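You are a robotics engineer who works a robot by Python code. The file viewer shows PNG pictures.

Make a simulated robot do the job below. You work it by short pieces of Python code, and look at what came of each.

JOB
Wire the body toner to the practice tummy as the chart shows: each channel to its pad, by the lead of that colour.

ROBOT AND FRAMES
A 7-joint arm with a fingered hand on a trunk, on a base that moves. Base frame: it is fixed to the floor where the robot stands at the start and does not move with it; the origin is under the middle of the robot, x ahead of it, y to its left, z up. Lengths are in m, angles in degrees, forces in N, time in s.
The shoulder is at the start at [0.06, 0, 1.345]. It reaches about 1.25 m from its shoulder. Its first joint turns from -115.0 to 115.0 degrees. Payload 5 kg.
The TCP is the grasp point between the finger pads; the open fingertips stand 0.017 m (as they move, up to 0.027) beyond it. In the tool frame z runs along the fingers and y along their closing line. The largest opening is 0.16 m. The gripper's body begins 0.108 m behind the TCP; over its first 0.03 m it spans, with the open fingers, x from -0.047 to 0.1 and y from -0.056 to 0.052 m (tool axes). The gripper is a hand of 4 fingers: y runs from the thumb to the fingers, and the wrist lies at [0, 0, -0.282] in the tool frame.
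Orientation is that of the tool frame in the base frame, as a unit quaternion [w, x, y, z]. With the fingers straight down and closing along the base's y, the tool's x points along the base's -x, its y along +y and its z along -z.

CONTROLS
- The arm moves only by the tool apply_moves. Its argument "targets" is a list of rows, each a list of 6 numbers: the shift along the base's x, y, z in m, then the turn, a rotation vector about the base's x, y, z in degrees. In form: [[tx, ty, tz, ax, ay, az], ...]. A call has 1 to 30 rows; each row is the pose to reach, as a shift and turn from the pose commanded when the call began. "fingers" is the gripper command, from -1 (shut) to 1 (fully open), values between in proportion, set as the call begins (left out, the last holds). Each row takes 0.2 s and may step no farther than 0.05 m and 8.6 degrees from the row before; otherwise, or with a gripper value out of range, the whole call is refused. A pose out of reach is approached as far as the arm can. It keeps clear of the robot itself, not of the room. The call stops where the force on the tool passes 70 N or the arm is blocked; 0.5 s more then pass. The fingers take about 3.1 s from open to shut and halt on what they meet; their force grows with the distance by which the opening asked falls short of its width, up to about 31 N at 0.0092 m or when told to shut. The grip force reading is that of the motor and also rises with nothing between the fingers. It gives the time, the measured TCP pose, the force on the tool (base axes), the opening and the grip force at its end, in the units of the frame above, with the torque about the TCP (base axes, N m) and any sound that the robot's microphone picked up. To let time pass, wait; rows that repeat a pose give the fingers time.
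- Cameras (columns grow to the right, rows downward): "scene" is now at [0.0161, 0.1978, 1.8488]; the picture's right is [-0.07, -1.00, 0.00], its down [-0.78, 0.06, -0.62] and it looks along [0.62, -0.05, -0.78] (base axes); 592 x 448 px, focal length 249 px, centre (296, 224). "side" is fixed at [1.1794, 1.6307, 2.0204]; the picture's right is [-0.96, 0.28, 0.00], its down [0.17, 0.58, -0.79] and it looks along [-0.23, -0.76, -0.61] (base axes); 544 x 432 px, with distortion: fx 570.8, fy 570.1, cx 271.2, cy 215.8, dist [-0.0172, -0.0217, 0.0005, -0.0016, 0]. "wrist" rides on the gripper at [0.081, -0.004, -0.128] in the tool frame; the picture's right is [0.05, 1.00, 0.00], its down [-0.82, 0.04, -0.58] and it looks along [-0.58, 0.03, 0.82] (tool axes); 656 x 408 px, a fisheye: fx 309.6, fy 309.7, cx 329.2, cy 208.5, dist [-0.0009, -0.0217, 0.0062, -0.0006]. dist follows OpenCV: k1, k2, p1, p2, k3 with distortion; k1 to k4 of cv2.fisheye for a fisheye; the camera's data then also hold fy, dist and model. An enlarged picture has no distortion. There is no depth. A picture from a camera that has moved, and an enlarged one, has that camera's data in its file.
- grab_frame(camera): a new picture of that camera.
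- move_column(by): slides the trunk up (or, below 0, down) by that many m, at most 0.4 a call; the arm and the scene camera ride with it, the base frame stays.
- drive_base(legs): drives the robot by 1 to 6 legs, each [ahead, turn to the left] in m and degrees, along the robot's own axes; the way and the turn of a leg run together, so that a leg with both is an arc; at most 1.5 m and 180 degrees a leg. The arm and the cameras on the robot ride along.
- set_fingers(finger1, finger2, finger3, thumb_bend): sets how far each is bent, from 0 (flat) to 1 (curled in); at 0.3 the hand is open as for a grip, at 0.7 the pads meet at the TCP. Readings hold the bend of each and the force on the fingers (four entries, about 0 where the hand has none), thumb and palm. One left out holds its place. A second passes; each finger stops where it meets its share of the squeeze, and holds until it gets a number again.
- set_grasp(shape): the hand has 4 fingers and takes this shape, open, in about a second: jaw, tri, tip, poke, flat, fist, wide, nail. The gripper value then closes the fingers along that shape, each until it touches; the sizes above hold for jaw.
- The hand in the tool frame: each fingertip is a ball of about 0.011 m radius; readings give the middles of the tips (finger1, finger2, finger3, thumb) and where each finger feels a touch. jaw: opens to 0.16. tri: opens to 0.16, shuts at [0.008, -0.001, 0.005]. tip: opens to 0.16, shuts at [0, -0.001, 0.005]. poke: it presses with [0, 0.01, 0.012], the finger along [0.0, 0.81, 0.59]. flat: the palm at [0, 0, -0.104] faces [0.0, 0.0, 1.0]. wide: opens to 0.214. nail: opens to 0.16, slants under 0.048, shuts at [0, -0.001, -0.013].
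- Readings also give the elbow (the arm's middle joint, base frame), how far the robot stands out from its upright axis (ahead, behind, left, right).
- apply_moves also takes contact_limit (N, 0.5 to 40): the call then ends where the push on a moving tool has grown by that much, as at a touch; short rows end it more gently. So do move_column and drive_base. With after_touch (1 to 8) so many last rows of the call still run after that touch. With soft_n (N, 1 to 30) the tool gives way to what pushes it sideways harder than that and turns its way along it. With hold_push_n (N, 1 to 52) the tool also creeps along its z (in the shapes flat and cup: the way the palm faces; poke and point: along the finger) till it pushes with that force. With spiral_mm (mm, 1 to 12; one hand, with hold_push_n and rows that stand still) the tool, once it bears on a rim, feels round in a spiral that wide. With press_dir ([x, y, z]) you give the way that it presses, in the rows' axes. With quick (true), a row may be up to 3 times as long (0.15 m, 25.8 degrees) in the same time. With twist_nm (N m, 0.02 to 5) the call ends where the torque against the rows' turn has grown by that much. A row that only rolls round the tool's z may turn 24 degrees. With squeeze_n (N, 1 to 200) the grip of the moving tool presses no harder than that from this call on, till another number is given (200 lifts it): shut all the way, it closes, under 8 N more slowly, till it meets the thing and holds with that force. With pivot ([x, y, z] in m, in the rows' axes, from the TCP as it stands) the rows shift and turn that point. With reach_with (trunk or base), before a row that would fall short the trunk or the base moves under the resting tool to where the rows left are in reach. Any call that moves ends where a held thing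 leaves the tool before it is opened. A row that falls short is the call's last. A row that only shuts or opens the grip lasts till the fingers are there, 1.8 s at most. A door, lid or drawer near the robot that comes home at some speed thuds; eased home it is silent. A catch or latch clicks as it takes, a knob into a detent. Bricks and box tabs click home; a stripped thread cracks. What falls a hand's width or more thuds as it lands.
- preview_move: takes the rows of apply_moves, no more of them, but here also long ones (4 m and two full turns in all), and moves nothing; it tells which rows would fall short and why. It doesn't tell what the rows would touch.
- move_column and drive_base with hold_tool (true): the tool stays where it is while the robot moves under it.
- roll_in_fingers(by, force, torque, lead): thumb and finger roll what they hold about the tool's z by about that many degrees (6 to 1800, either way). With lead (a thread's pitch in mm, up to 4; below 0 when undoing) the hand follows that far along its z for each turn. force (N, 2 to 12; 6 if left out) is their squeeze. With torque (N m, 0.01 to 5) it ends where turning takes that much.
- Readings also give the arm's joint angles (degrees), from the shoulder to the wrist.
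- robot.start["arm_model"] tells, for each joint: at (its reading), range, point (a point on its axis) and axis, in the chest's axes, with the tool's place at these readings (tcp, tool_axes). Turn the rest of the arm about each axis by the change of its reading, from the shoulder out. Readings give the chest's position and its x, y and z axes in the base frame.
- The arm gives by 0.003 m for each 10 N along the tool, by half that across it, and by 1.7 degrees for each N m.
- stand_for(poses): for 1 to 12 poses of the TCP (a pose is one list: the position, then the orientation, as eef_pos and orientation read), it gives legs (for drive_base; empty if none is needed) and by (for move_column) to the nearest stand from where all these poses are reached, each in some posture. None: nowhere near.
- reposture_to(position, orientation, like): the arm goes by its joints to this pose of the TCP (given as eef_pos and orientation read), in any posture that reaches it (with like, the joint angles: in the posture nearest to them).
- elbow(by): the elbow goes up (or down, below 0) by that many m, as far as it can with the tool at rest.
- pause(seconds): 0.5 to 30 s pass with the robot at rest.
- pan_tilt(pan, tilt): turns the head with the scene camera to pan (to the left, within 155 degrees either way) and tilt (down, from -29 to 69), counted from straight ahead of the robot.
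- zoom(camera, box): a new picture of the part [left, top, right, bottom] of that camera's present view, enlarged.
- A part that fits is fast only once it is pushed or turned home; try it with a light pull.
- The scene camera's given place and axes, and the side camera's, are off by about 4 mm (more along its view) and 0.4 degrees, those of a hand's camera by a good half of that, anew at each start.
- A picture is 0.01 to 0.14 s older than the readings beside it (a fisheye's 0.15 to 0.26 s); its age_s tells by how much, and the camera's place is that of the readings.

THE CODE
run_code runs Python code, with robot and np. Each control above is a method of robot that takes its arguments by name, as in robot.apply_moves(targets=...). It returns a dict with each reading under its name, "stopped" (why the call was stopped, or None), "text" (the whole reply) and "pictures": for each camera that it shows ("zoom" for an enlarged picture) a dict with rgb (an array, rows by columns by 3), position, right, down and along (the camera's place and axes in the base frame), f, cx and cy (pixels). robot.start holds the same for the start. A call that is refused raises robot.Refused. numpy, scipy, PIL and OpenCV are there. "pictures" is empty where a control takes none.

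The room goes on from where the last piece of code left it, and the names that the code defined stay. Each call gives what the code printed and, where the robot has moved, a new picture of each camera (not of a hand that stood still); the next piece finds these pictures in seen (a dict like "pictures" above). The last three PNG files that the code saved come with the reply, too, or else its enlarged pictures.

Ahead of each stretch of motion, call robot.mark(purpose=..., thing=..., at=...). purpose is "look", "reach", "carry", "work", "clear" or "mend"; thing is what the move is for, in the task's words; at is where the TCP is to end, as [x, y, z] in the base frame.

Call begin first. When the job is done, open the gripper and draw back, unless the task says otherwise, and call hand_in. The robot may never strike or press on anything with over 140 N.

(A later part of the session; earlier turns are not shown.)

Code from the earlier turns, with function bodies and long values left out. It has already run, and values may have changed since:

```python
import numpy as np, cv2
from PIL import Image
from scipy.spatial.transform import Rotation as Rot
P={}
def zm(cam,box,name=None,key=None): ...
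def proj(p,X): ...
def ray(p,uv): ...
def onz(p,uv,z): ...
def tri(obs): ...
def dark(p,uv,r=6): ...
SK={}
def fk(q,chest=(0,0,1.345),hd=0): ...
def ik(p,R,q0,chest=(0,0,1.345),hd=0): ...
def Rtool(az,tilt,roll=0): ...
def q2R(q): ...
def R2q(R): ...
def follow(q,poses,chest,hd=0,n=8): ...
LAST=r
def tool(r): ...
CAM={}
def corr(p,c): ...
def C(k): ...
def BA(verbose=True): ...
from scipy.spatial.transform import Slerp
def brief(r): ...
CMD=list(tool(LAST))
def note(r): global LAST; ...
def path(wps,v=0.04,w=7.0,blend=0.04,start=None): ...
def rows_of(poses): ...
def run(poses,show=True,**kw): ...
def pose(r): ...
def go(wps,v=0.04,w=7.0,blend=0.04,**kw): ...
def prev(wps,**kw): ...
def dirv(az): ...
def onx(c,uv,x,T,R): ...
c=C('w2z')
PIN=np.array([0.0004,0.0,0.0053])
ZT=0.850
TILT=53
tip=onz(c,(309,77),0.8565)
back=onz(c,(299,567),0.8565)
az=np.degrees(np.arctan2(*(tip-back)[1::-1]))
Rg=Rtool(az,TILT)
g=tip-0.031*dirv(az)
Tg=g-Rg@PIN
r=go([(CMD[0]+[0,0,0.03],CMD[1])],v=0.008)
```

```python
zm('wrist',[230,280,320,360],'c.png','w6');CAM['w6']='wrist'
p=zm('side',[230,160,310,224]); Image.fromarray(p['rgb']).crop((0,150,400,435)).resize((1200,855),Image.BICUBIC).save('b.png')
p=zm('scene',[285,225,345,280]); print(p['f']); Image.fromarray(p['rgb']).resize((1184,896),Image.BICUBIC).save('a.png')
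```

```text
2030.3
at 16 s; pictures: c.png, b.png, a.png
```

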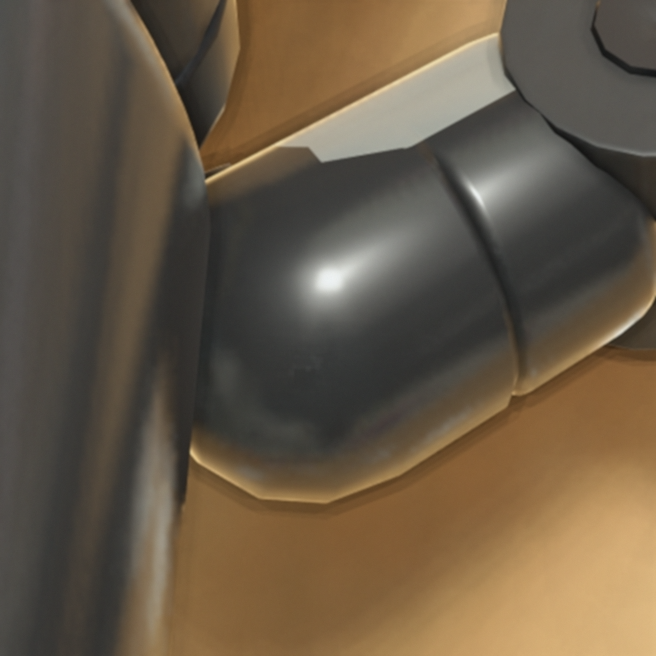

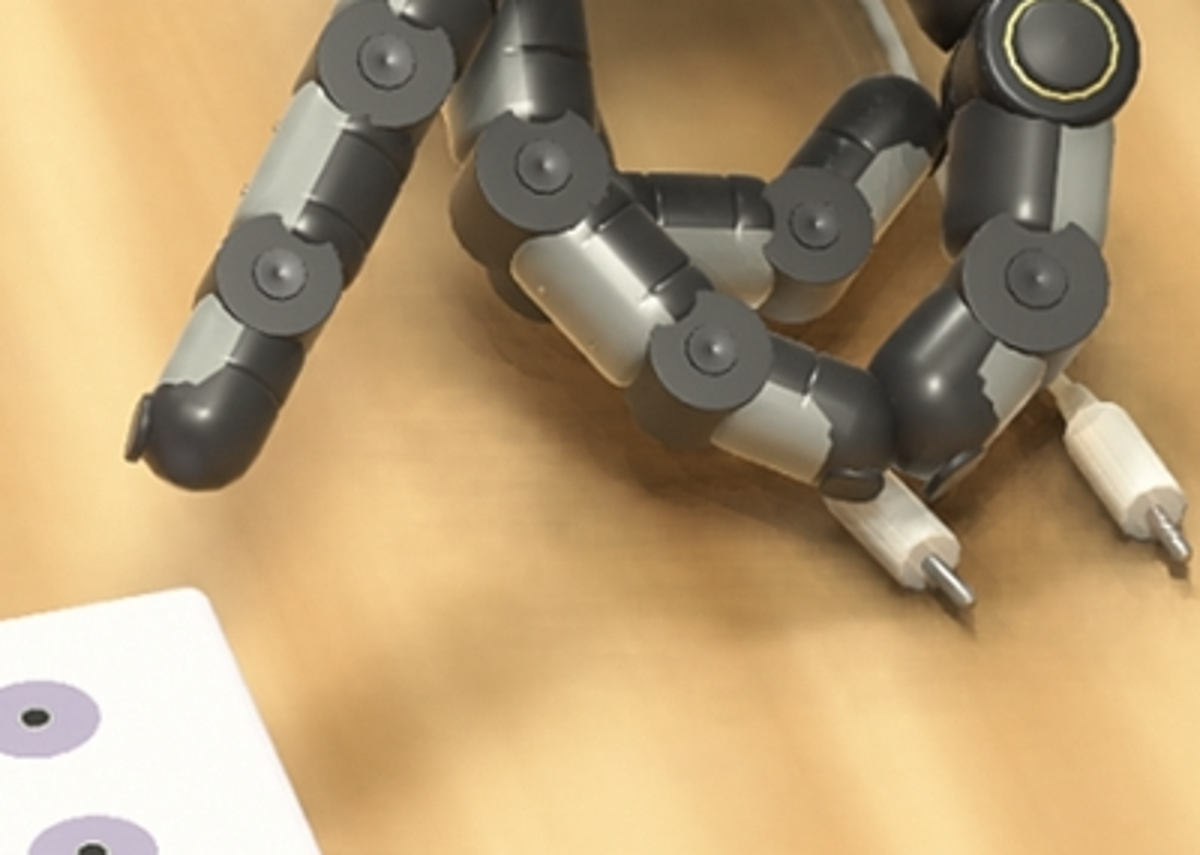

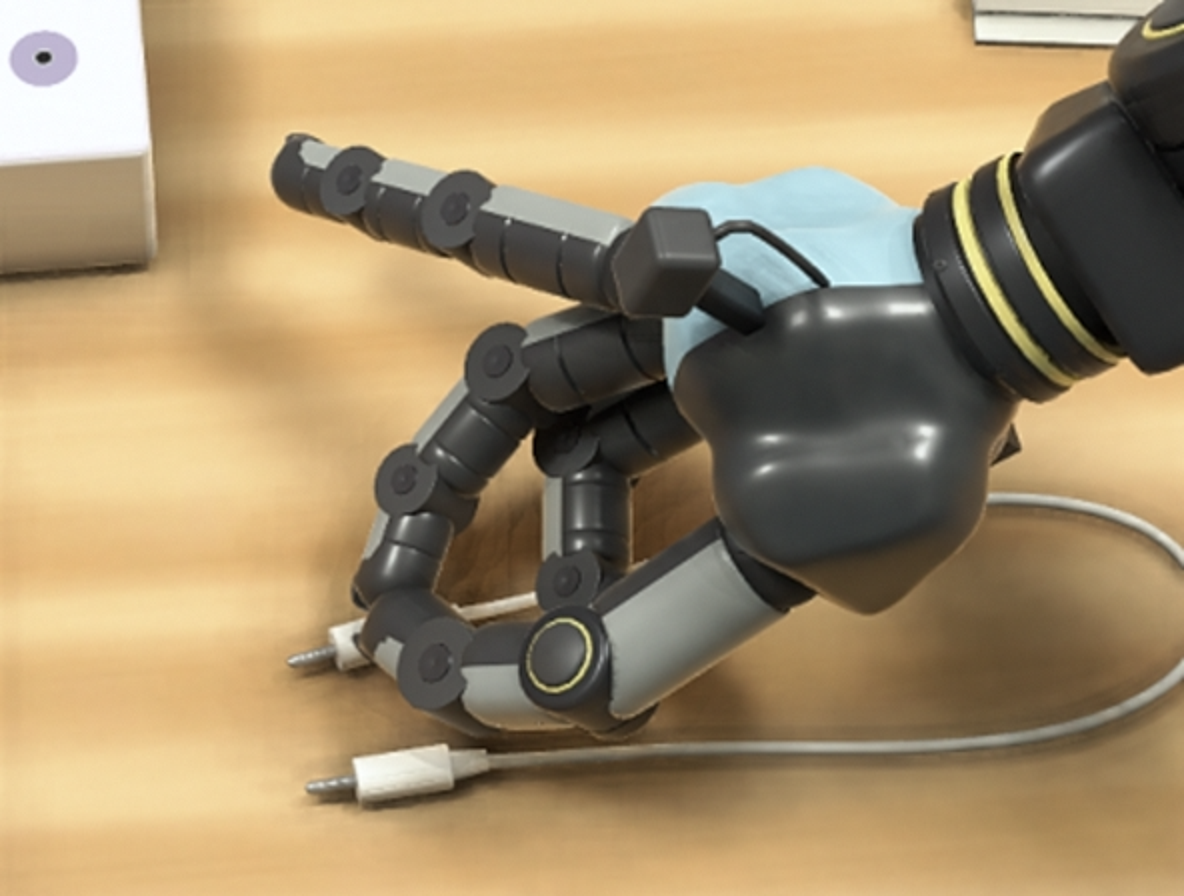

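```python
robot.mark(purpose='mend',thing='plug of the white lead',at=Tg.tolist())
r=note(robot.set_fingers(finger2=0.652,thumb_bend=0.652)); brief(r); print(r['fingertips'])
zm('wrist',[260,130,400,270],'c.png','w7');CAM['w7']='wrist'
T,R=tool(r); print(R.T@(P['w7']['position']-T))
```

```text
t 17.2 stop: None | pos [0.7231, 0.1213, 0.8765] F [0.2, -0.6, 0.0] [0.29, -0.12, -0.1] Tq [-0.01, 0.0, -0.02]
   bend [0.03, 0.65, 1.0, 0.64] ff [0.1, 0.1, 0.0, 0.0, 0.0, 0.1] q [45.0, 77.9, 38.1, 111.5, 14.5, 26.2, -44.9]
[[0.0298, 0.1225, -0.0133], [0.0006, 0.0199, 0.0062], [-0.0295, -0.0253, -0.0524], [-0.001, -0.0232, 0.0034]]
[ 0.0797 -0.0052 -0.1292]
at 17 s; pictures: scene, wrist, side, c.png
```

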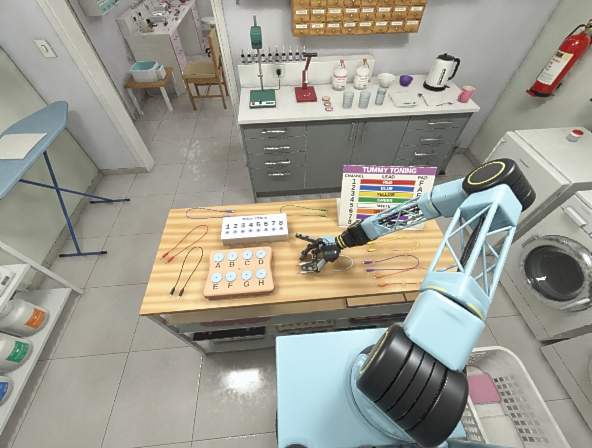

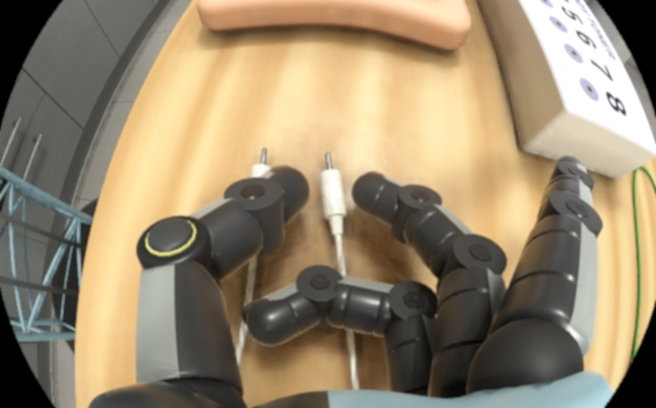

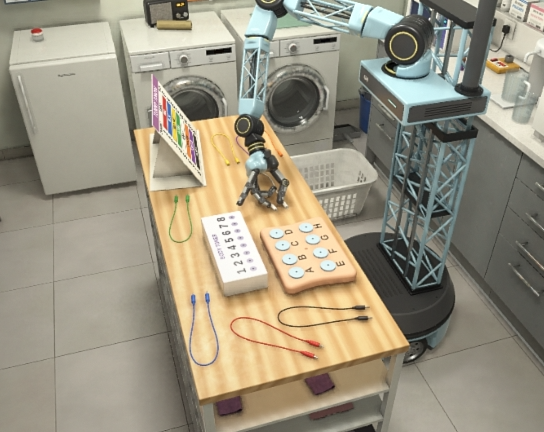

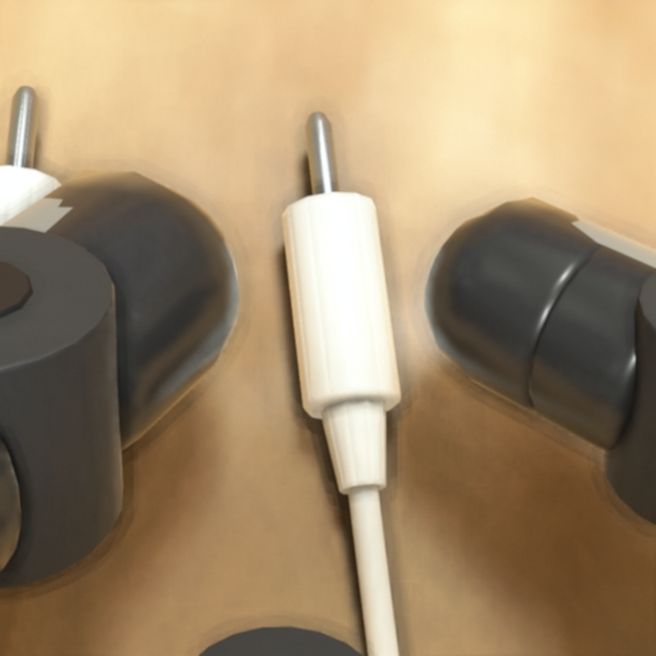

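```python
c=C('w7')
tip=onz(c,(318,112),0.856); back=onz(c,(363,488),0.856); az=np.degrees(np.arctan2(*(tip-back)[1::-1])); print(az,tip,np.linalg.norm(tip-back))
Rg=Rtool(az,56,2.5); g=tip-0.031*dirv(az); g[2]=ZT+0.013
Tg=g-Rg@PIN
r=go([(Tg+[0,0,0.003],Rg)],v=0.01,w=4)
r=go([(Tg+[0,0,-0.006],Rg)],v=0.002,contact_limit=5)
print(Tg,r['fingertips'])
r=note(robot.set_fingers(finger2=0.685,thumb_bend=0.685)); brief(r); print(r['fingertips'])
zm('wrist',[260,130,400,270],'c.png','w8');CAM['w8']='wrist'
```

```text
103.19293628616558 [0.7187 0.1554 0.856 ] 0.050323976409395774
t 18.3 stop: None | pos [0.7261, 0.1195, 0.8693] F [0.0, -1.2, 1.0]  Tq [0.0, 0.04, 0.02]
   bend [0.03, 0.65, 1.0, 0.65] ff [0.1, 0.0, 0.0, 0.1, 0.0, 0.0] q [41.0, 79.4, 36.0, 104.0, 11.8, 38.3, -44.4]
   > joints allow a turn about the tool's z of: [260.0, -170.0]
t 19.8 stop: stopped in row 5: the force on the tool changed by as much as was asked; the commanded pose now lies on the row's line, as far along as the tool got | pos [0.7271, 0.1197, 0.8662] F [-0.3, 0.1, 2.5]  Tq [-0.13, -0.05, -0.03]
   bend [0.03, 0.65, 1.0, 0.65] ff [0.1, 0.0, 0.0, 0.0, 0.0, 0.0] q [40.8, 79.5, 35.9, 103.9, 11.8, 38.1, -44.3]
   > joints allow a turn about the tool's z of: [260.0, -170.0]
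   > stopped in row 5: the force on the tool changed by as much as was asked; the commanded pose now lies on the row's line, as far along as the tool got
[0.7269 0.1207 0.8656] [[0.0298, 0.1225, -0.0133], [0.0006, 0.0199, 0.0062], [-0.0301, -0.0251, -0.0529], [-0.001, -0.0232, 0.0034]]
t 20.6 stop: None | pos [0.7271, 0.1197, 0.8662] F [-0.1, 0.0, 3.2] [0.03, 0.13, 2.48] Tq [-0.12, -0.01, 0.03]
   bend [0.03, 0.68, 1.0, 0.68] ff [0.0, 0.1, 0.1, 0.1, 0.0, 0.0] q [40.8, 79.5, 35.9, 103.9, 11.8, 38.1, -44.3]
[[0.0298, 0.1225, -0.0133], [0.0, 0.016, 0.006], [-0.0301, -0.0251, -0.0529], [-0.0002, -0.0171, 0.0044]]
at 21 s; pictures: scene, wrist, side, c.png
```

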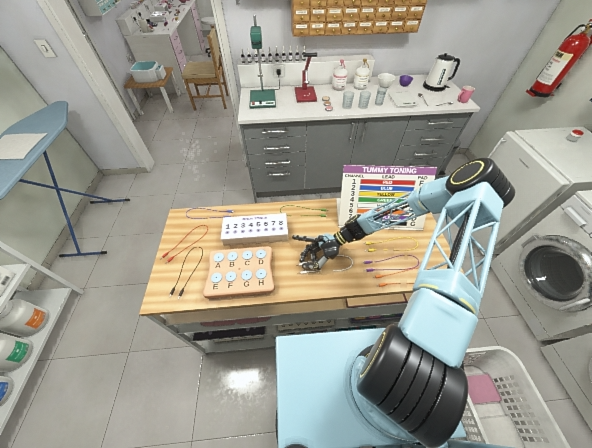

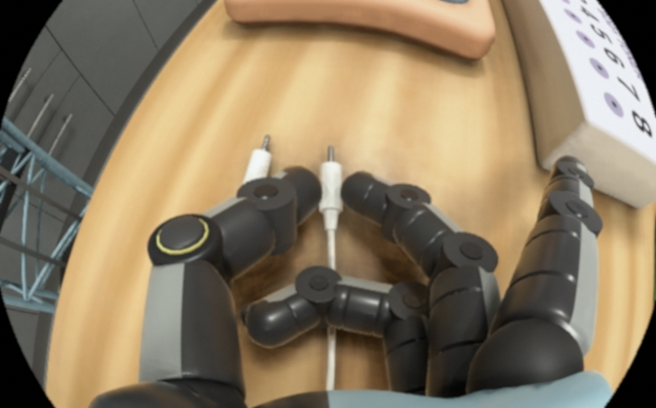

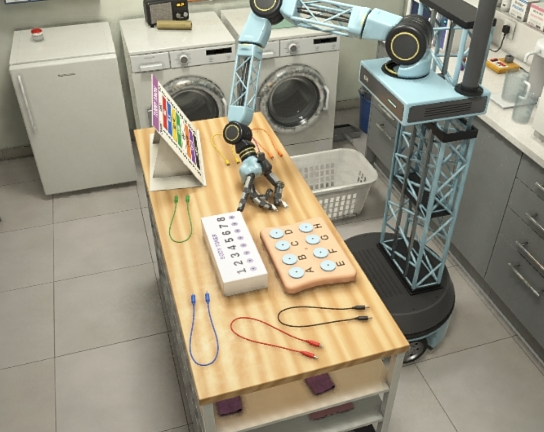

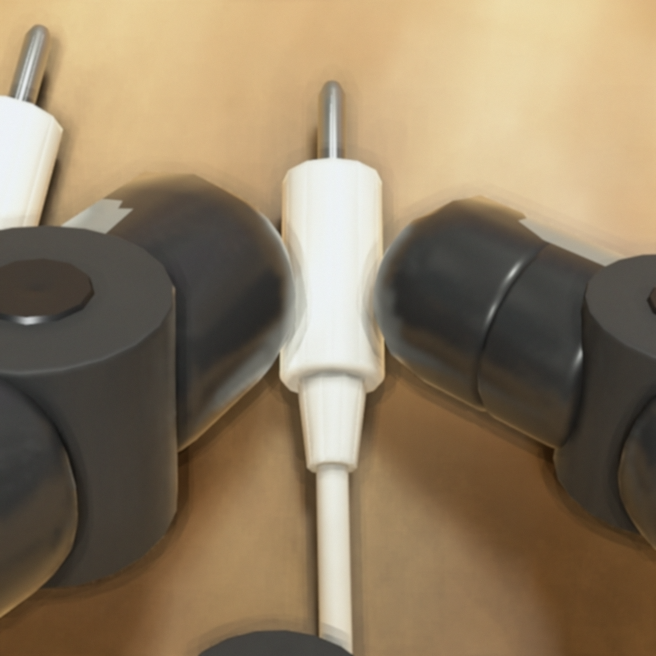

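```python
for b in [0.695,0.703]:
    r=note(robot.set_fingers(finger2=b,thumb_bend=b)); brief(r); print(r['fingertips'])
    if max(r['finger forces'])>2.5: break
zm('wrist',[260,130,400,270],'c.png','w9');CAM['w9']='wrist'
```

```text
t 21.7 stop: None | pos [0.7271, 0.1194, 0.8666] F [-1.0, -0.8, 4.5] [0.14, 0.31, 3.13] Tq [-0.08, 0.0, -0.03]
   bend [0.03, 0.68, 1.0, 0.7] ff [0.1, 3.8, 0.1, 0.0, 3.4, 0.1] q [40.9, 79.5, 36.0, 103.9, 11.8, 38.2, -44.3]
   > touch: [-, [-0.0034, 0.005, 0.0095], -, [-0.003, -0.0048, 0.0075]]
[[0.0298, 0.1225, -0.0133], [-0.0005, 0.0133, 0.0085], [-0.0301, -0.0251, -0.0529], [0.0007, -0.0137, 0.0056]]
at 22 s; pictures: scene, wrist, side, c.png
```

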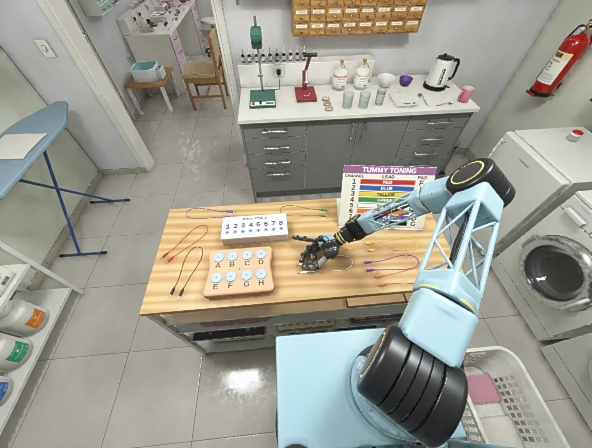

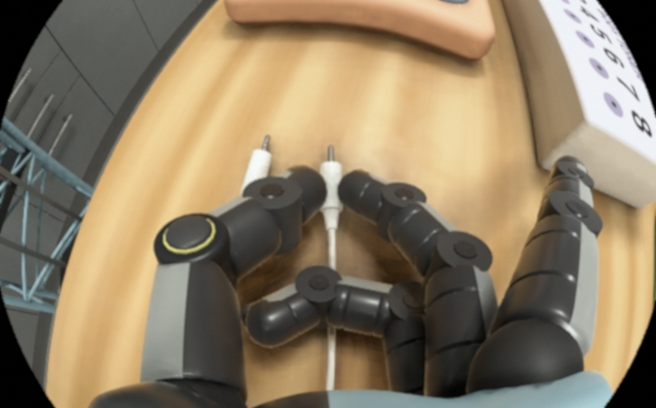

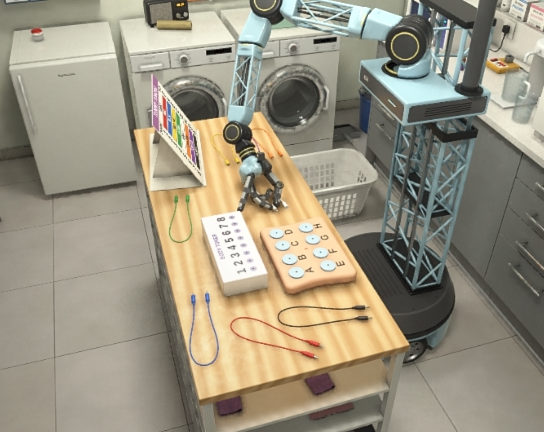

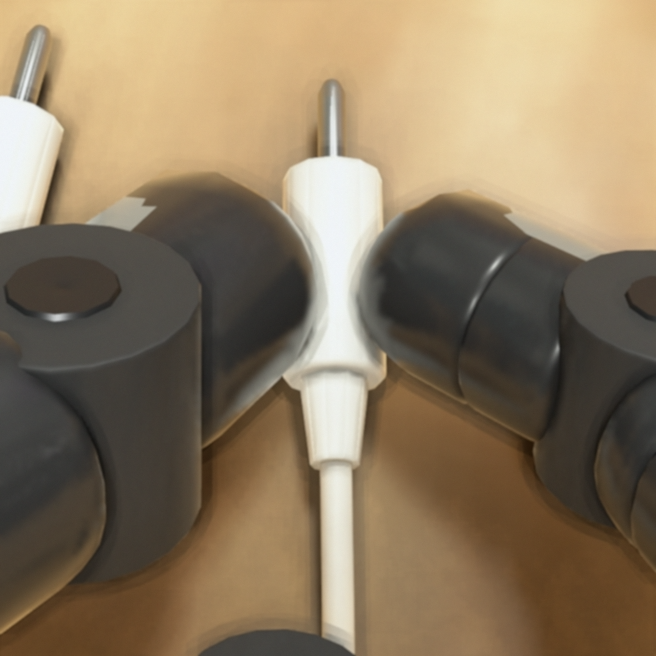

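```python
robot.mark(purpose='carry',thing='white lead to channel 5',at=[0.888,0.32,0.93])
r=go([(CMD[0]+[0,0,0.03],CMD[1])],v=0.008); print(r['fingertips'])
zm('wrist',[260,130,400,270],'c.png','w5');CAM['w5']='wrist'
zm('side',[230,150,320,222],'b.png','sd5');CAM['sd5']='side'
zm('scene',[270,220,370,295],'a.png','sc5');CAM['sc5']='scene'
```

```text
t 23.2 stop: None | pos [0.7265, 0.1199, 0.897] F [0.3, 0.2, -0.4]  Tq [0.0, -0.01, 0.04]
   bend [0.03, 0.69, 1.0, 0.7] ff [0.1, 3.2, 0.1, 0.0, 3.1, 0.0] q [41.6, 76.5, 37.1, 106.1, 12.4, 38.7, -43.3]
   > touch: [-, [-0.0038, 0.0047, 0.009], -, [-0.0041, -0.005, 0.0078]]
   > joints allow a turn about the tool's z of: [260.0, -180.0]
[[0.0298, 0.1225, -0.0133], [-0.0004, 0.0134, 0.0069], [-0.0301, -0.0251, -0.0529], [0.0007, -0.0137, 0.0056]]
at 23 s; pictures: scene, wrist, side, c.png, b.png, a.png
```

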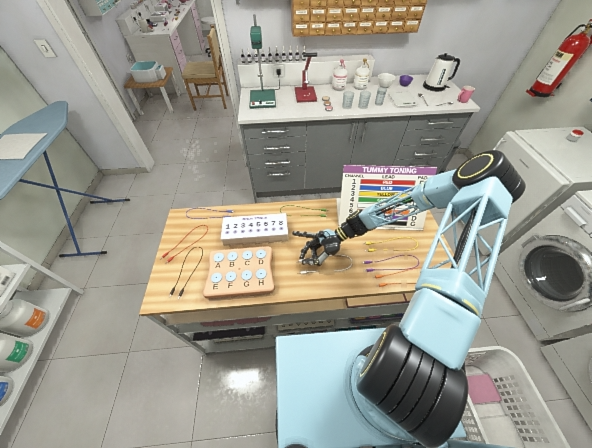

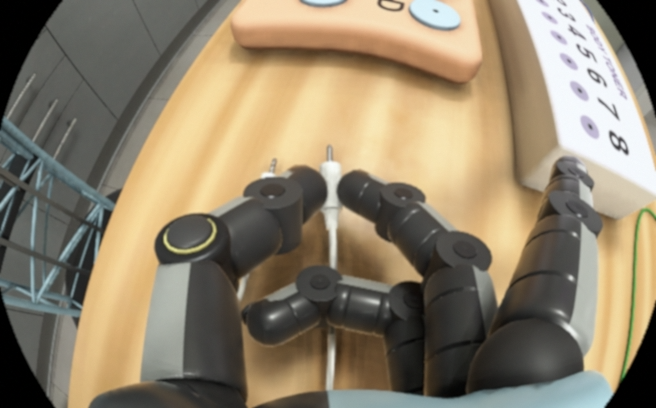

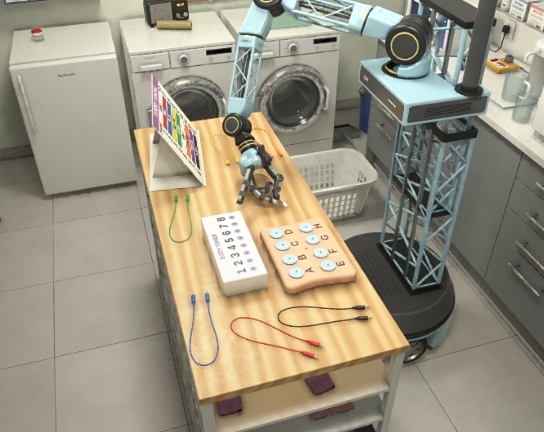

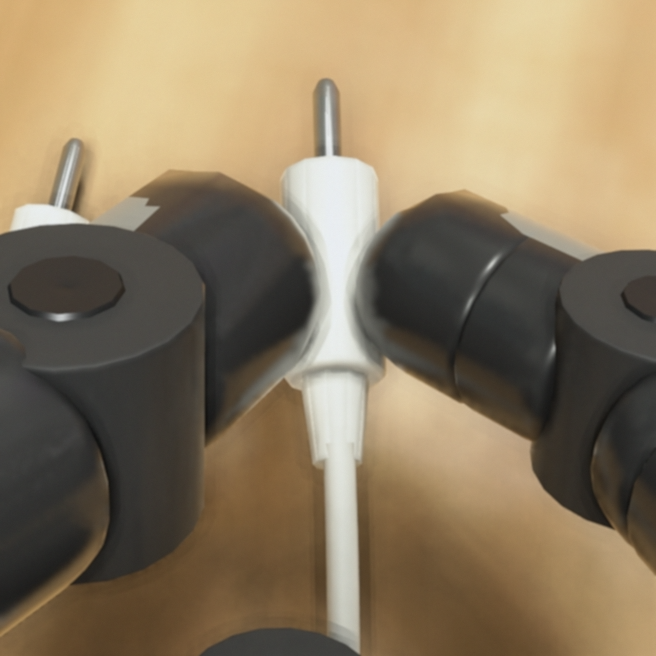

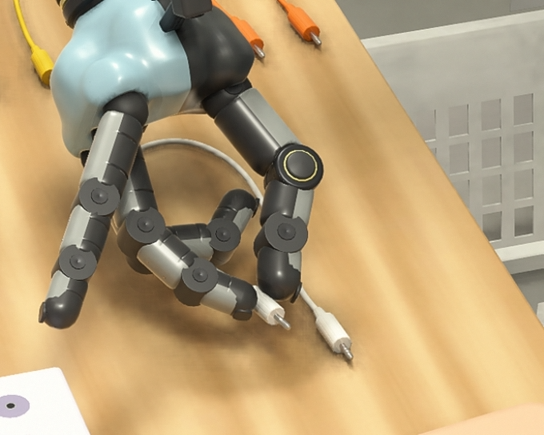

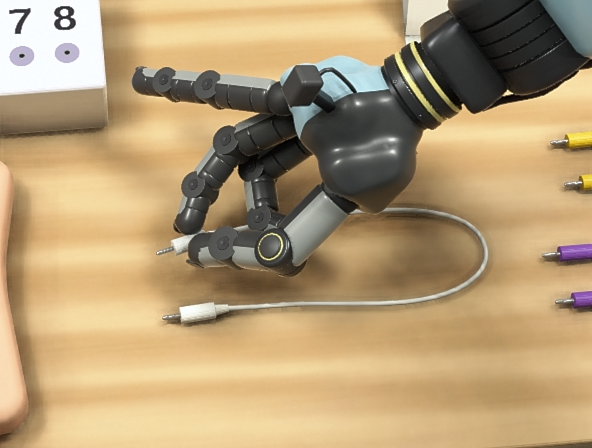

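```python
T,R=tool(LAST)
X,e=tri([(C('w5'),(326,79)),(C('sd5'),(289,329)),(C('sc5'),(156,252))]); print(R.T@(X-T),e)
Tg2=np.array([0.7271,0.1194,0.8666])
tipT=Rg.T@(onz(C('w9'),(331,80),0.856)-Tg2); aT=Rg.T@dirv(az); print(tipT,aT)
def Rins(az,aT):
    """tool orientation that points the plug axis aT (tool frame) straight down, camera side toward azimuth az"""
    a=aT/np.linalg.norm(aT); u=np.array([1.,0,0])-a*a[0]; u/=np.linalg.norm(u)
    Bt=np.stack([a,u,np.cross(a,u)],1); d=dirv(az); dn=np.array([0,0,-1.])
    return np.stack([dn,d,np.cross(dn,d)],1)@Bt.T
Ri=Rins(95,aT); print(Ri)
Ti=SK['5']-Ri@tipT
Rm=Slerp([0,1],Rot.from_matrix([CMD[1],Ri]))(0.2).as_matrix()
wps=[(CMD[0]+[0.01,0.02,0.08],Rm),(Ti+[0,0,0.06],Ri),(Ti+[0,0,0.012],Ri)]
prev(wps)
r=go(wps,v=0.03,w=6,blend=0.025); print(r['fingertips'])
zm('wrist',[260,80,400,220],'c.png','w10');CAM['w10']='wrist'
zm('side',[190,180,280,252],'b.png','sd10');CAM['sd10']='side'
zm('scene',[205,175,305,250],'a.png','sc10');CAM['sc10']='scene'
```

```text
[ 0.0115 -0.0005  0.0352] [0.0008, 0.0005, 0.001]
[ 0.0119 -0.0012  0.0367] [0.5592 0.     0.829 ]
[[-0.0723  0.9962  0.0487]
 [ 0.8259  0.0872 -0.5571]
 [-0.5592 -0.     -0.829 ]]
every row is in reach
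fingertips at the last pose, as now bent (base frame): [[1.007, 0.374, 0.957], [0.901, 0.329, 0.957], [0.862, 0.334, 1.024], [0.874, 0.327, 0.959]]
t 25.9 stop: stopped in row 12: the held thing left the tool; the commanded pose is now the measured one | pos [0.8101, 0.2281, 0.9959] F [-0.8, -1.6, 0.3]  Tq [0.2, -0.01, 0.02]
   bend [0.03, 0.69, 1.0, 0.69] ff [0.0, 0.0, 0.0, 0.1, 0.0, 0.0] q [-10.0, 46.6, 12.8, 106.0, -10.4, 30.2, 20.1]
   > joints allow a turn about the tool's z of: [210.0, -230.0]
   > heard: thud
   > stopped in row 12: the held thing left the tool; the commanded pose is now the measured one
[[0.0298, 0.1225, -0.0133], [0.0, 0.0124, 0.0056], [-0.0301, -0.0251, -0.0529], [-0.0005, -0.0154, 0.004]]
at 26 s; pictures: scene, wrist, side, c.png, b.png, a.png
```

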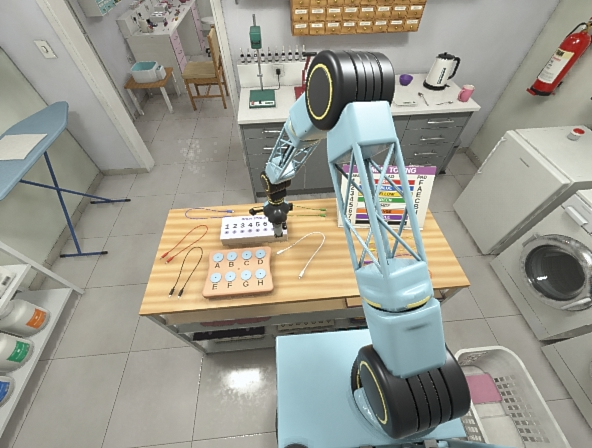

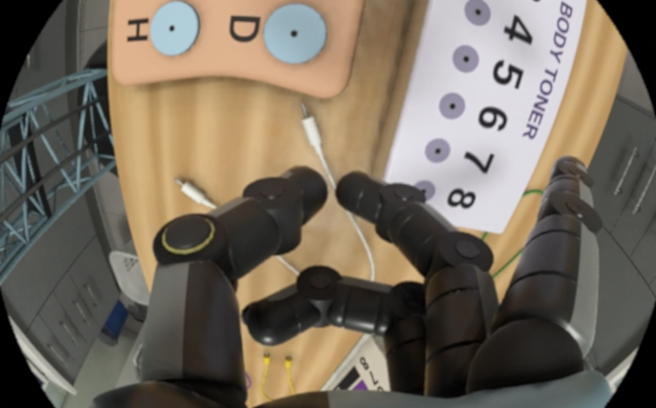

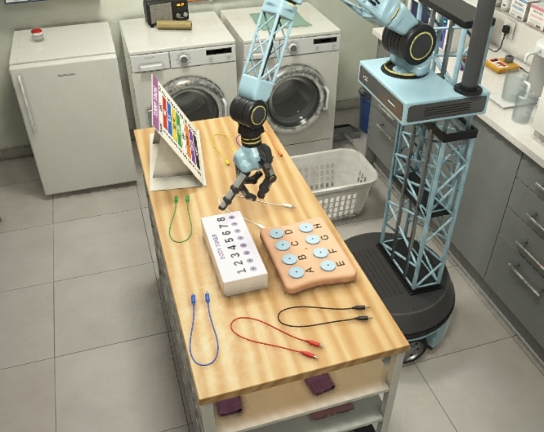

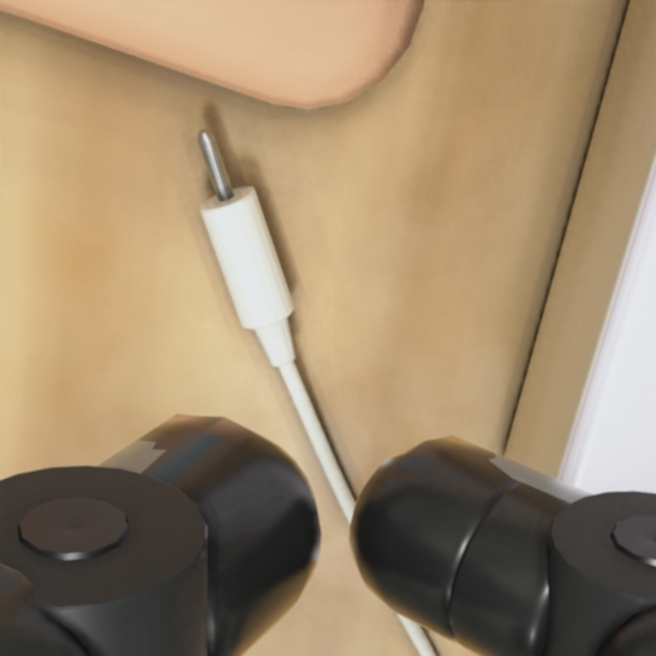

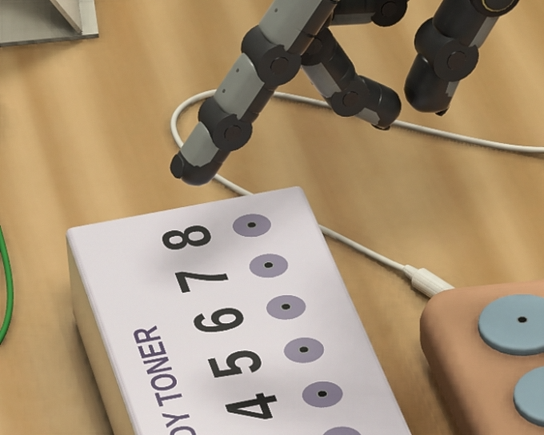

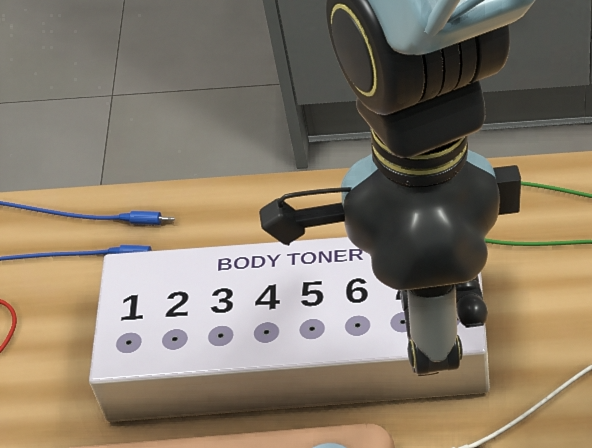

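```python
robot.mark(purpose='mend',thing='plug of the white lead',at=[0.68,0.13,0.86])
r=note(robot.set_grasp(shape='nail')); brief(r); print(r['fingertips'])
r=run([(CMD[0].copy(),CMD[1].copy())]*8,fingers=-1+2*0.024/0.16); print(r['fingertips'],r['opening'])
zm('wrist',[230,120,430,320],'c.png','n1');CAM['n1']='wrist'
zm('side',[205,160,295,232],'b.png','sd11');CAM['sd11']='side'
zm('scene',[255,215,345,285],'a.png','sc11');CAM['sc11']='scene'
```

```text
t 26.8 stop: None | pos [0.8099, 0.2324, 0.9937] F [-0.2, 0.1, -0.3]  Tq [-0.02, -0.01, -0.05]
   bend [0.02, 0.31, 0.11, 0.32] ff [0.1, 0.0, 0.0, 0.0, 0.1, 0.1] q [-9.8, 46.7, 13.0, 105.9, -10.3, 30.3, 19.9]
[[0.0302, 0.1226, -0.0133], [-0.0004, 0.0889, 0.0068], [-0.0294, 0.1145, -0.0059], [0.0003, -0.0893, 0.0056]]
t 31.2 stop: None | pos [0.8098, 0.2323, 0.9937] F [-0.7, -0.2, 0.2] [0.0, 0.08, 0.04] Tq [-0.03, 0.01, 0.02]
   bend [0.08, 0.7, 0.02, 0.54] ff [0.0, 0.0, 0.0, 0.0, 0.0, 0.0] q [-9.9, 46.8, 12.9, 105.9, -10.3, 30.4, 19.9]
   > joints allow a turn about the tool's z of: [210.0, -230.0]
[[0.0308, 0.1161, -0.007], [0.0003, 0.0223, -0.0119], [-0.0296, 0.1234, -0.0124], [0.0, -0.0249, -0.0148]] 0.0237
at 31 s; pictures: scene, wrist, side, c.png, b.png, a.png
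```

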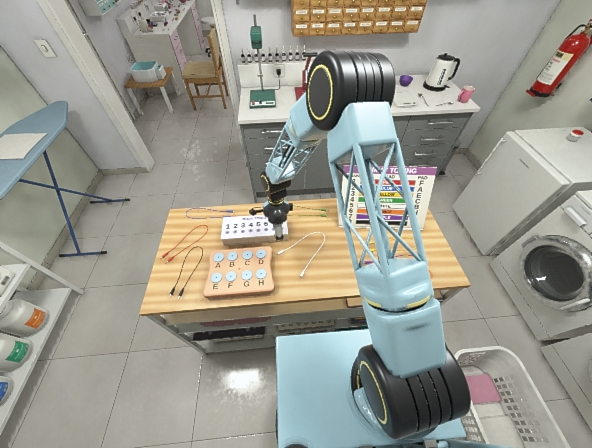

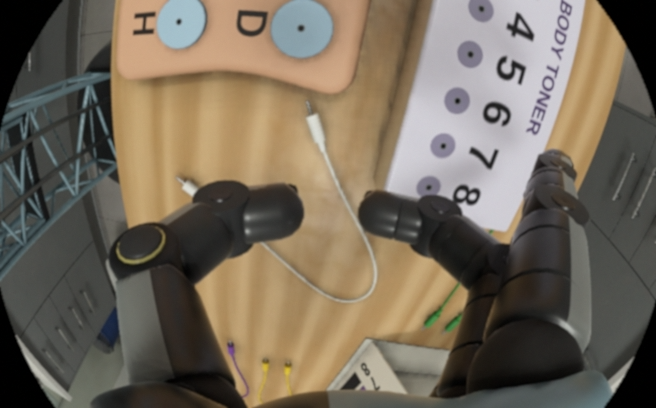

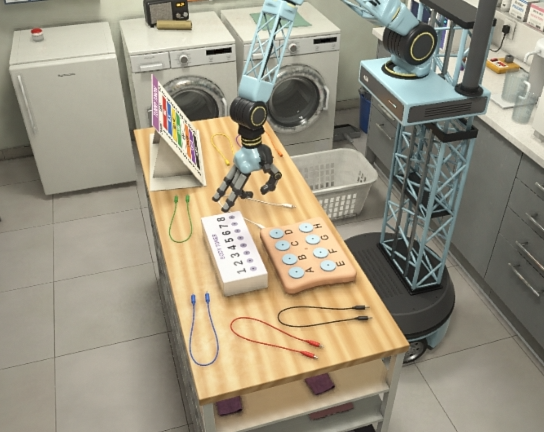

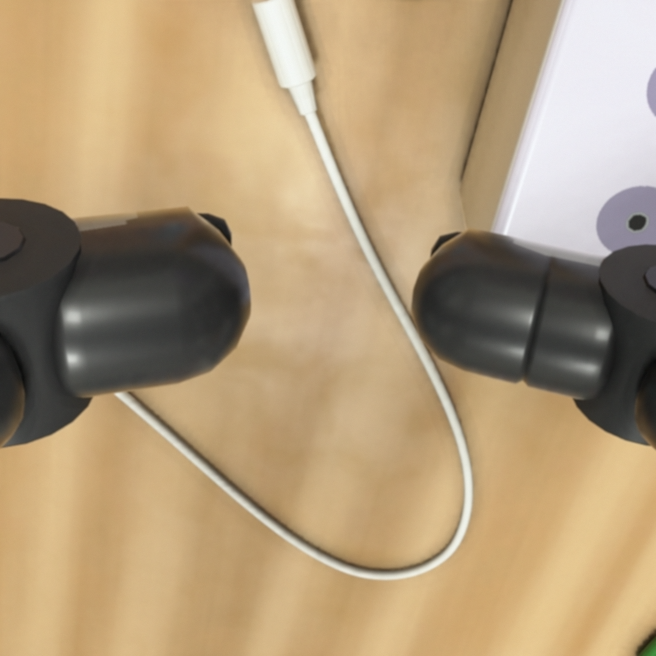

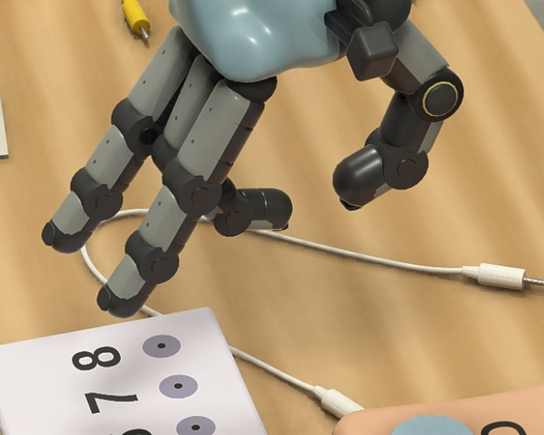

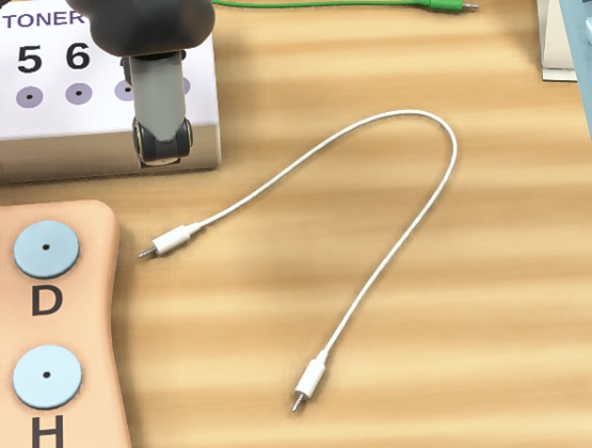

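```python
def gv(op): return -1+2*op/0.16
def fr(r): print(r['clock'],r['shape'],'op',r['opening'],'bend',r['bend'],'tips',r['fingertips'],'ff',r['finger forces'])
r=note(robot.set_fingers(finger2=0.695,thumb_bend=0.695,finger3=1.0)); fr(r)
Rn=Rtool(135,0)
r=go([(np.array([0.70,0.12,0.97]),Rn)],v=0.015,w=4,show=False); fr(r)
for i in range(5):
    r=run([(CMD[0]+[0,0,-0.002],CMD[1])],show=False,**({'fingers':gv(0.006)} if i==0 else {})); fr(r)
```

```text
32.5 fingers op 0.1229 bend [0.01, 0.72, 0.35, 0.69] tips [[0.03, 0.1237, -0.0142], [-0.0005, 0.0096, -0.0022], [-0.0297, 0.0764, 0.0121], [0.0, -0.01, -0.0023]] ff [0.0, 0.1, 0.0, 0.0, 0.0, 0.1]
35.4 fingers op 0.1283 bend [0.01, 0.69, 0.84, 0.69] tips [[0.03, 0.1237, -0.0142], [-0.0003, 0.0113, 0.0055], [-0.0295, -0.0219, -0.0151], [0.0001, -0.0151, 0.0042]] ff [0.0, 0.0, 0.0, 0.0, 0.0, 0.0]
36.1 nail op 0.0526 bend [0.02, 0.63, 0.05, 0.44] tips [[0.0307, 0.1234, -0.013], [0.0003, 0.0326, -0.011], [-0.0305, 0.1227, -0.0128], [0.0003, -0.035, -0.0122]] ff [0.0, 0.0, 0.0, 0.0, 0.0, 0.0]
37.1 nail op 0.0108 bend [0.03, 0.74, 0.03, 0.57] tips [[0.0299, 0.1204, -0.0121], [-0.0005, 0.0127, -0.0132], [-0.0296, 0.1245, -0.0152], [-0.0003, -0.0202, -0.0144]] ff [0.0, 0.1, 0.0, 0.0, 0.1, 0.1]
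37.8 nail op 0.0057 bend [0.03, 0.74, 0.01, 0.59] tips [[0.0296, 0.1232, -0.0129], [-0.0001, 0.0118, -0.0121], [-0.0298, 0.1261, -0.0148], [0.001, -0.0163, -0.014]] ff [0.0, 0.0, 0.0, 0.1, 0.0, 0.0]
38.3 nail op 0.006 bend [0.01, 0.73, 0.01, 0.6] tips [[0.0308, 0.1253, -0.0151], [-0.0002, 0.0129, -0.012], [-0.0298, 0.1261, -0.0148], [0.001, -0.0163, -0.014]] ff [0.0, 0.0, 0.0, 0.0, 0.0, 0.0]
38.9 nail op 0.006 bend [0.01, 0.73, 0.01, 0.6] tips [[0.0308, 0.1253, -0.0151], [-0.0002, 0.0129, -0.012], [-0.0298, 0.1261, -0.0148], [0.001, -0.0163, -0.014]] ff [0.1, 0.0, 0.1, 0.0, 0.0, 0.1]
at 39 s; pictures: scene, wrist, side
```

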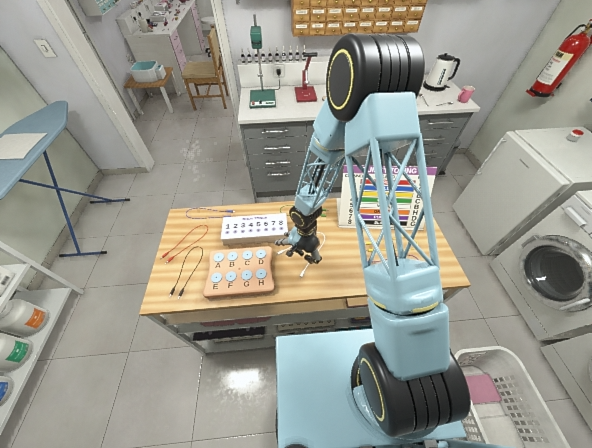

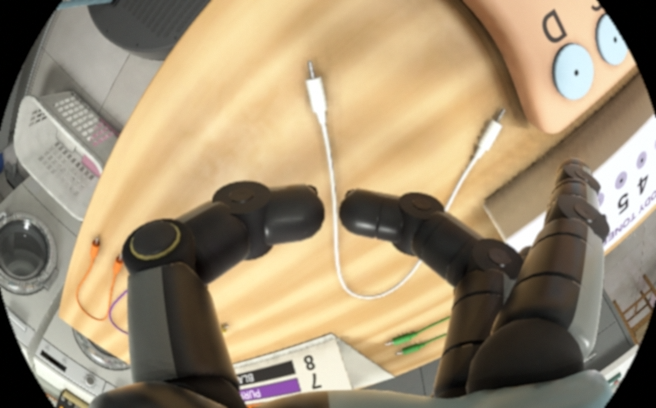

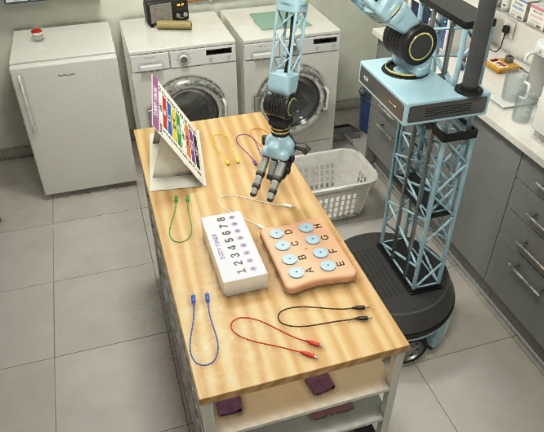

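```python
zm('wrist',[270,40,370,140],'a.png','w12');CAM['w12']='wrist'
zm('wrist',[440,90,540,190],'b.png','w13');CAM['w13']='wrist'
zm('wrist',[270,150,400,280],'c.png','n2');CAM['n2']='wrist'
def outline(c,uvs,z): return np.array([onz(c,u,z) for u in uvs])
print(outline(C('sc1'),[(120,205),(117,290),(88,405),(100,415),(440,385),(428,280),(428,190)],0.889))
```

```text
[[0.8053 0.5413 0.889 ]
 [0.7181 0.5323 0.889 ]
 [0.6141 0.5416 0.889 ]
 [0.6048 0.5306 0.889 ]
 [0.6086 0.2558 0.889 ]
 [0.7063 0.2638 0.889 ]
 [0.7989 0.2622 0.889 ]]
at 39 s; pictures: a.png, b.png, c.png
```

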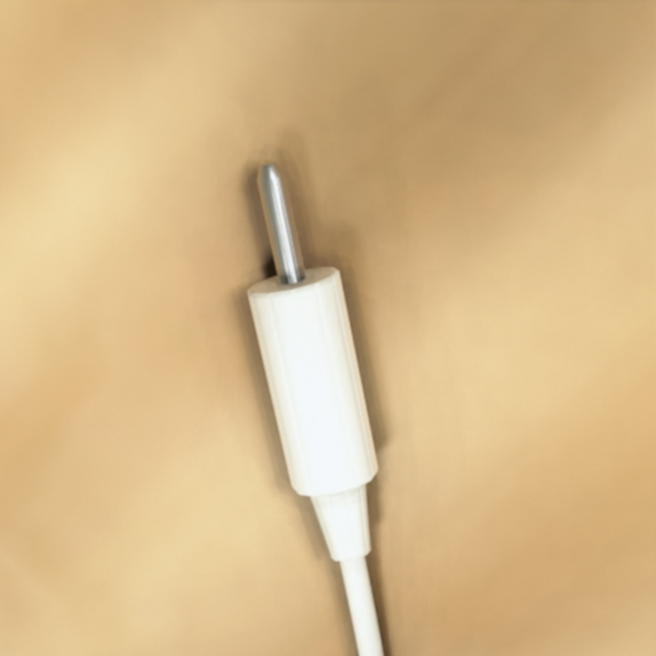

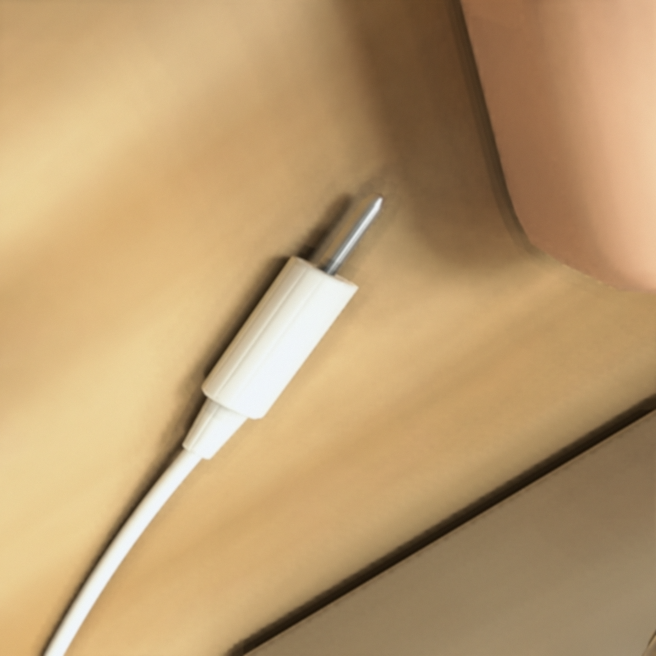

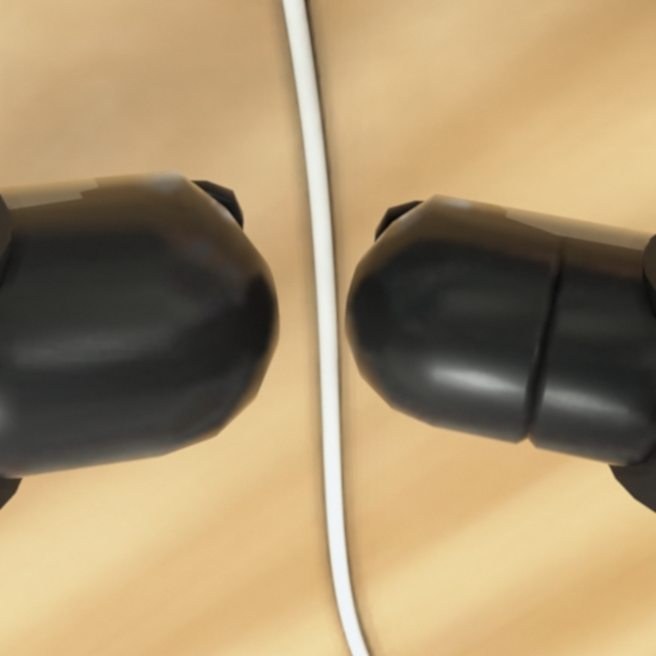

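```python
def plug(key,a,b,z=0.856):
    c=C(key); tip=onz(c,a,z); back=onz(c,b,z); az=np.degrees(np.arctan2(*(tip-back)[1::-1]))%360
    print('tip',tip,'az %.1f len %.4f'%(az,np.linalg.norm(tip-back))); return tip,az
W1=plug('w12',(268,165),(351,556)); W2=plug('w13',(381,197),(196,452))
for tip,az in (W1,W2):
  for a2 in (az,az+180):
    Rg=Rtool(a2,0); g=tip-0.031*dirv(az)
    print(round(a2),[(g+Rg@np.array(f))[:2] for f in [(0.03,0.1237,0),(-0.03,0.1237,0),(0,-0.06,0),(0,0.06,0)]])
```

```text
tip [0.651 0.148 0.856] az 148.8 len 0.0497
tip [0.7803 0.2488 0.856 ] az 117.4 len 0.0497
149 [array([0.7159, 0.2534]), array([0.7672, 0.2223]), array([0.6465, 0.0807]), array([0.7086, 0.1833])]
329 [array([0.6392, 0.0106]), array([0.5878, 0.0417]), array([0.7086, 0.1833]), array([0.6465, 0.0807])]
117 [array([0.8906, 0.3049]), array([0.9182, 0.2517]), array([0.7414, 0.1936]), array([0.8479, 0.249 ])]
297 [array([0.6987, 0.1377]), array([0.671 , 0.1909]), array([0.8479, 0.249 ]), array([0.7414, 0.1936])]
at 39 s; pictures: none, as the robot has not moved
```

```python
ims=[]
def hold(n=1): return note(robot.pause(seconds=0.5*n))
for i,(f2,th) in enumerate([(0.64,0.72),(0.57,0.78)]):
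    r=note(robot.set_fingers(finger2=f2,thumb_bend=th,**({'finger3':1.0} if i==0 else {}))); 
    r=hold(2 if i==0 else 1); fr(r)
    p=zm('wrist',[150,110,510,330],'abc'[i]+'.png','th%d'%i); CAM['th%d'%i]='wrist'
```

```text
41.1 fingers op 0.1231 bend [0.01, 0.64, 0.61, 0.72] tips [[0.0308, 0.1253, -0.0151], [0.0002, 0.0224, 0.0063], [-0.0288, 0.023, 0.0152], [0.0, -0.0072, 0.0023]] ff [0.0, 0.0, 0.1, 0.0, 0.0, 0.1]
42.9 fingers op 0.1108 bend [0.01, 0.56, 0.82, 0.78] tips [[0.0308, 0.1253, -0.0151], [-0.0001, 0.0384, 0.006], [-0.03, -0.0179, -0.008], [-0.0004, 0.0031, -0.0053]] ff [0.0, 0.0, 0.0, 0.1, 0.0, 0.1]
at 43 s; pictures: scene, wrist, side, a.png, b.png
```

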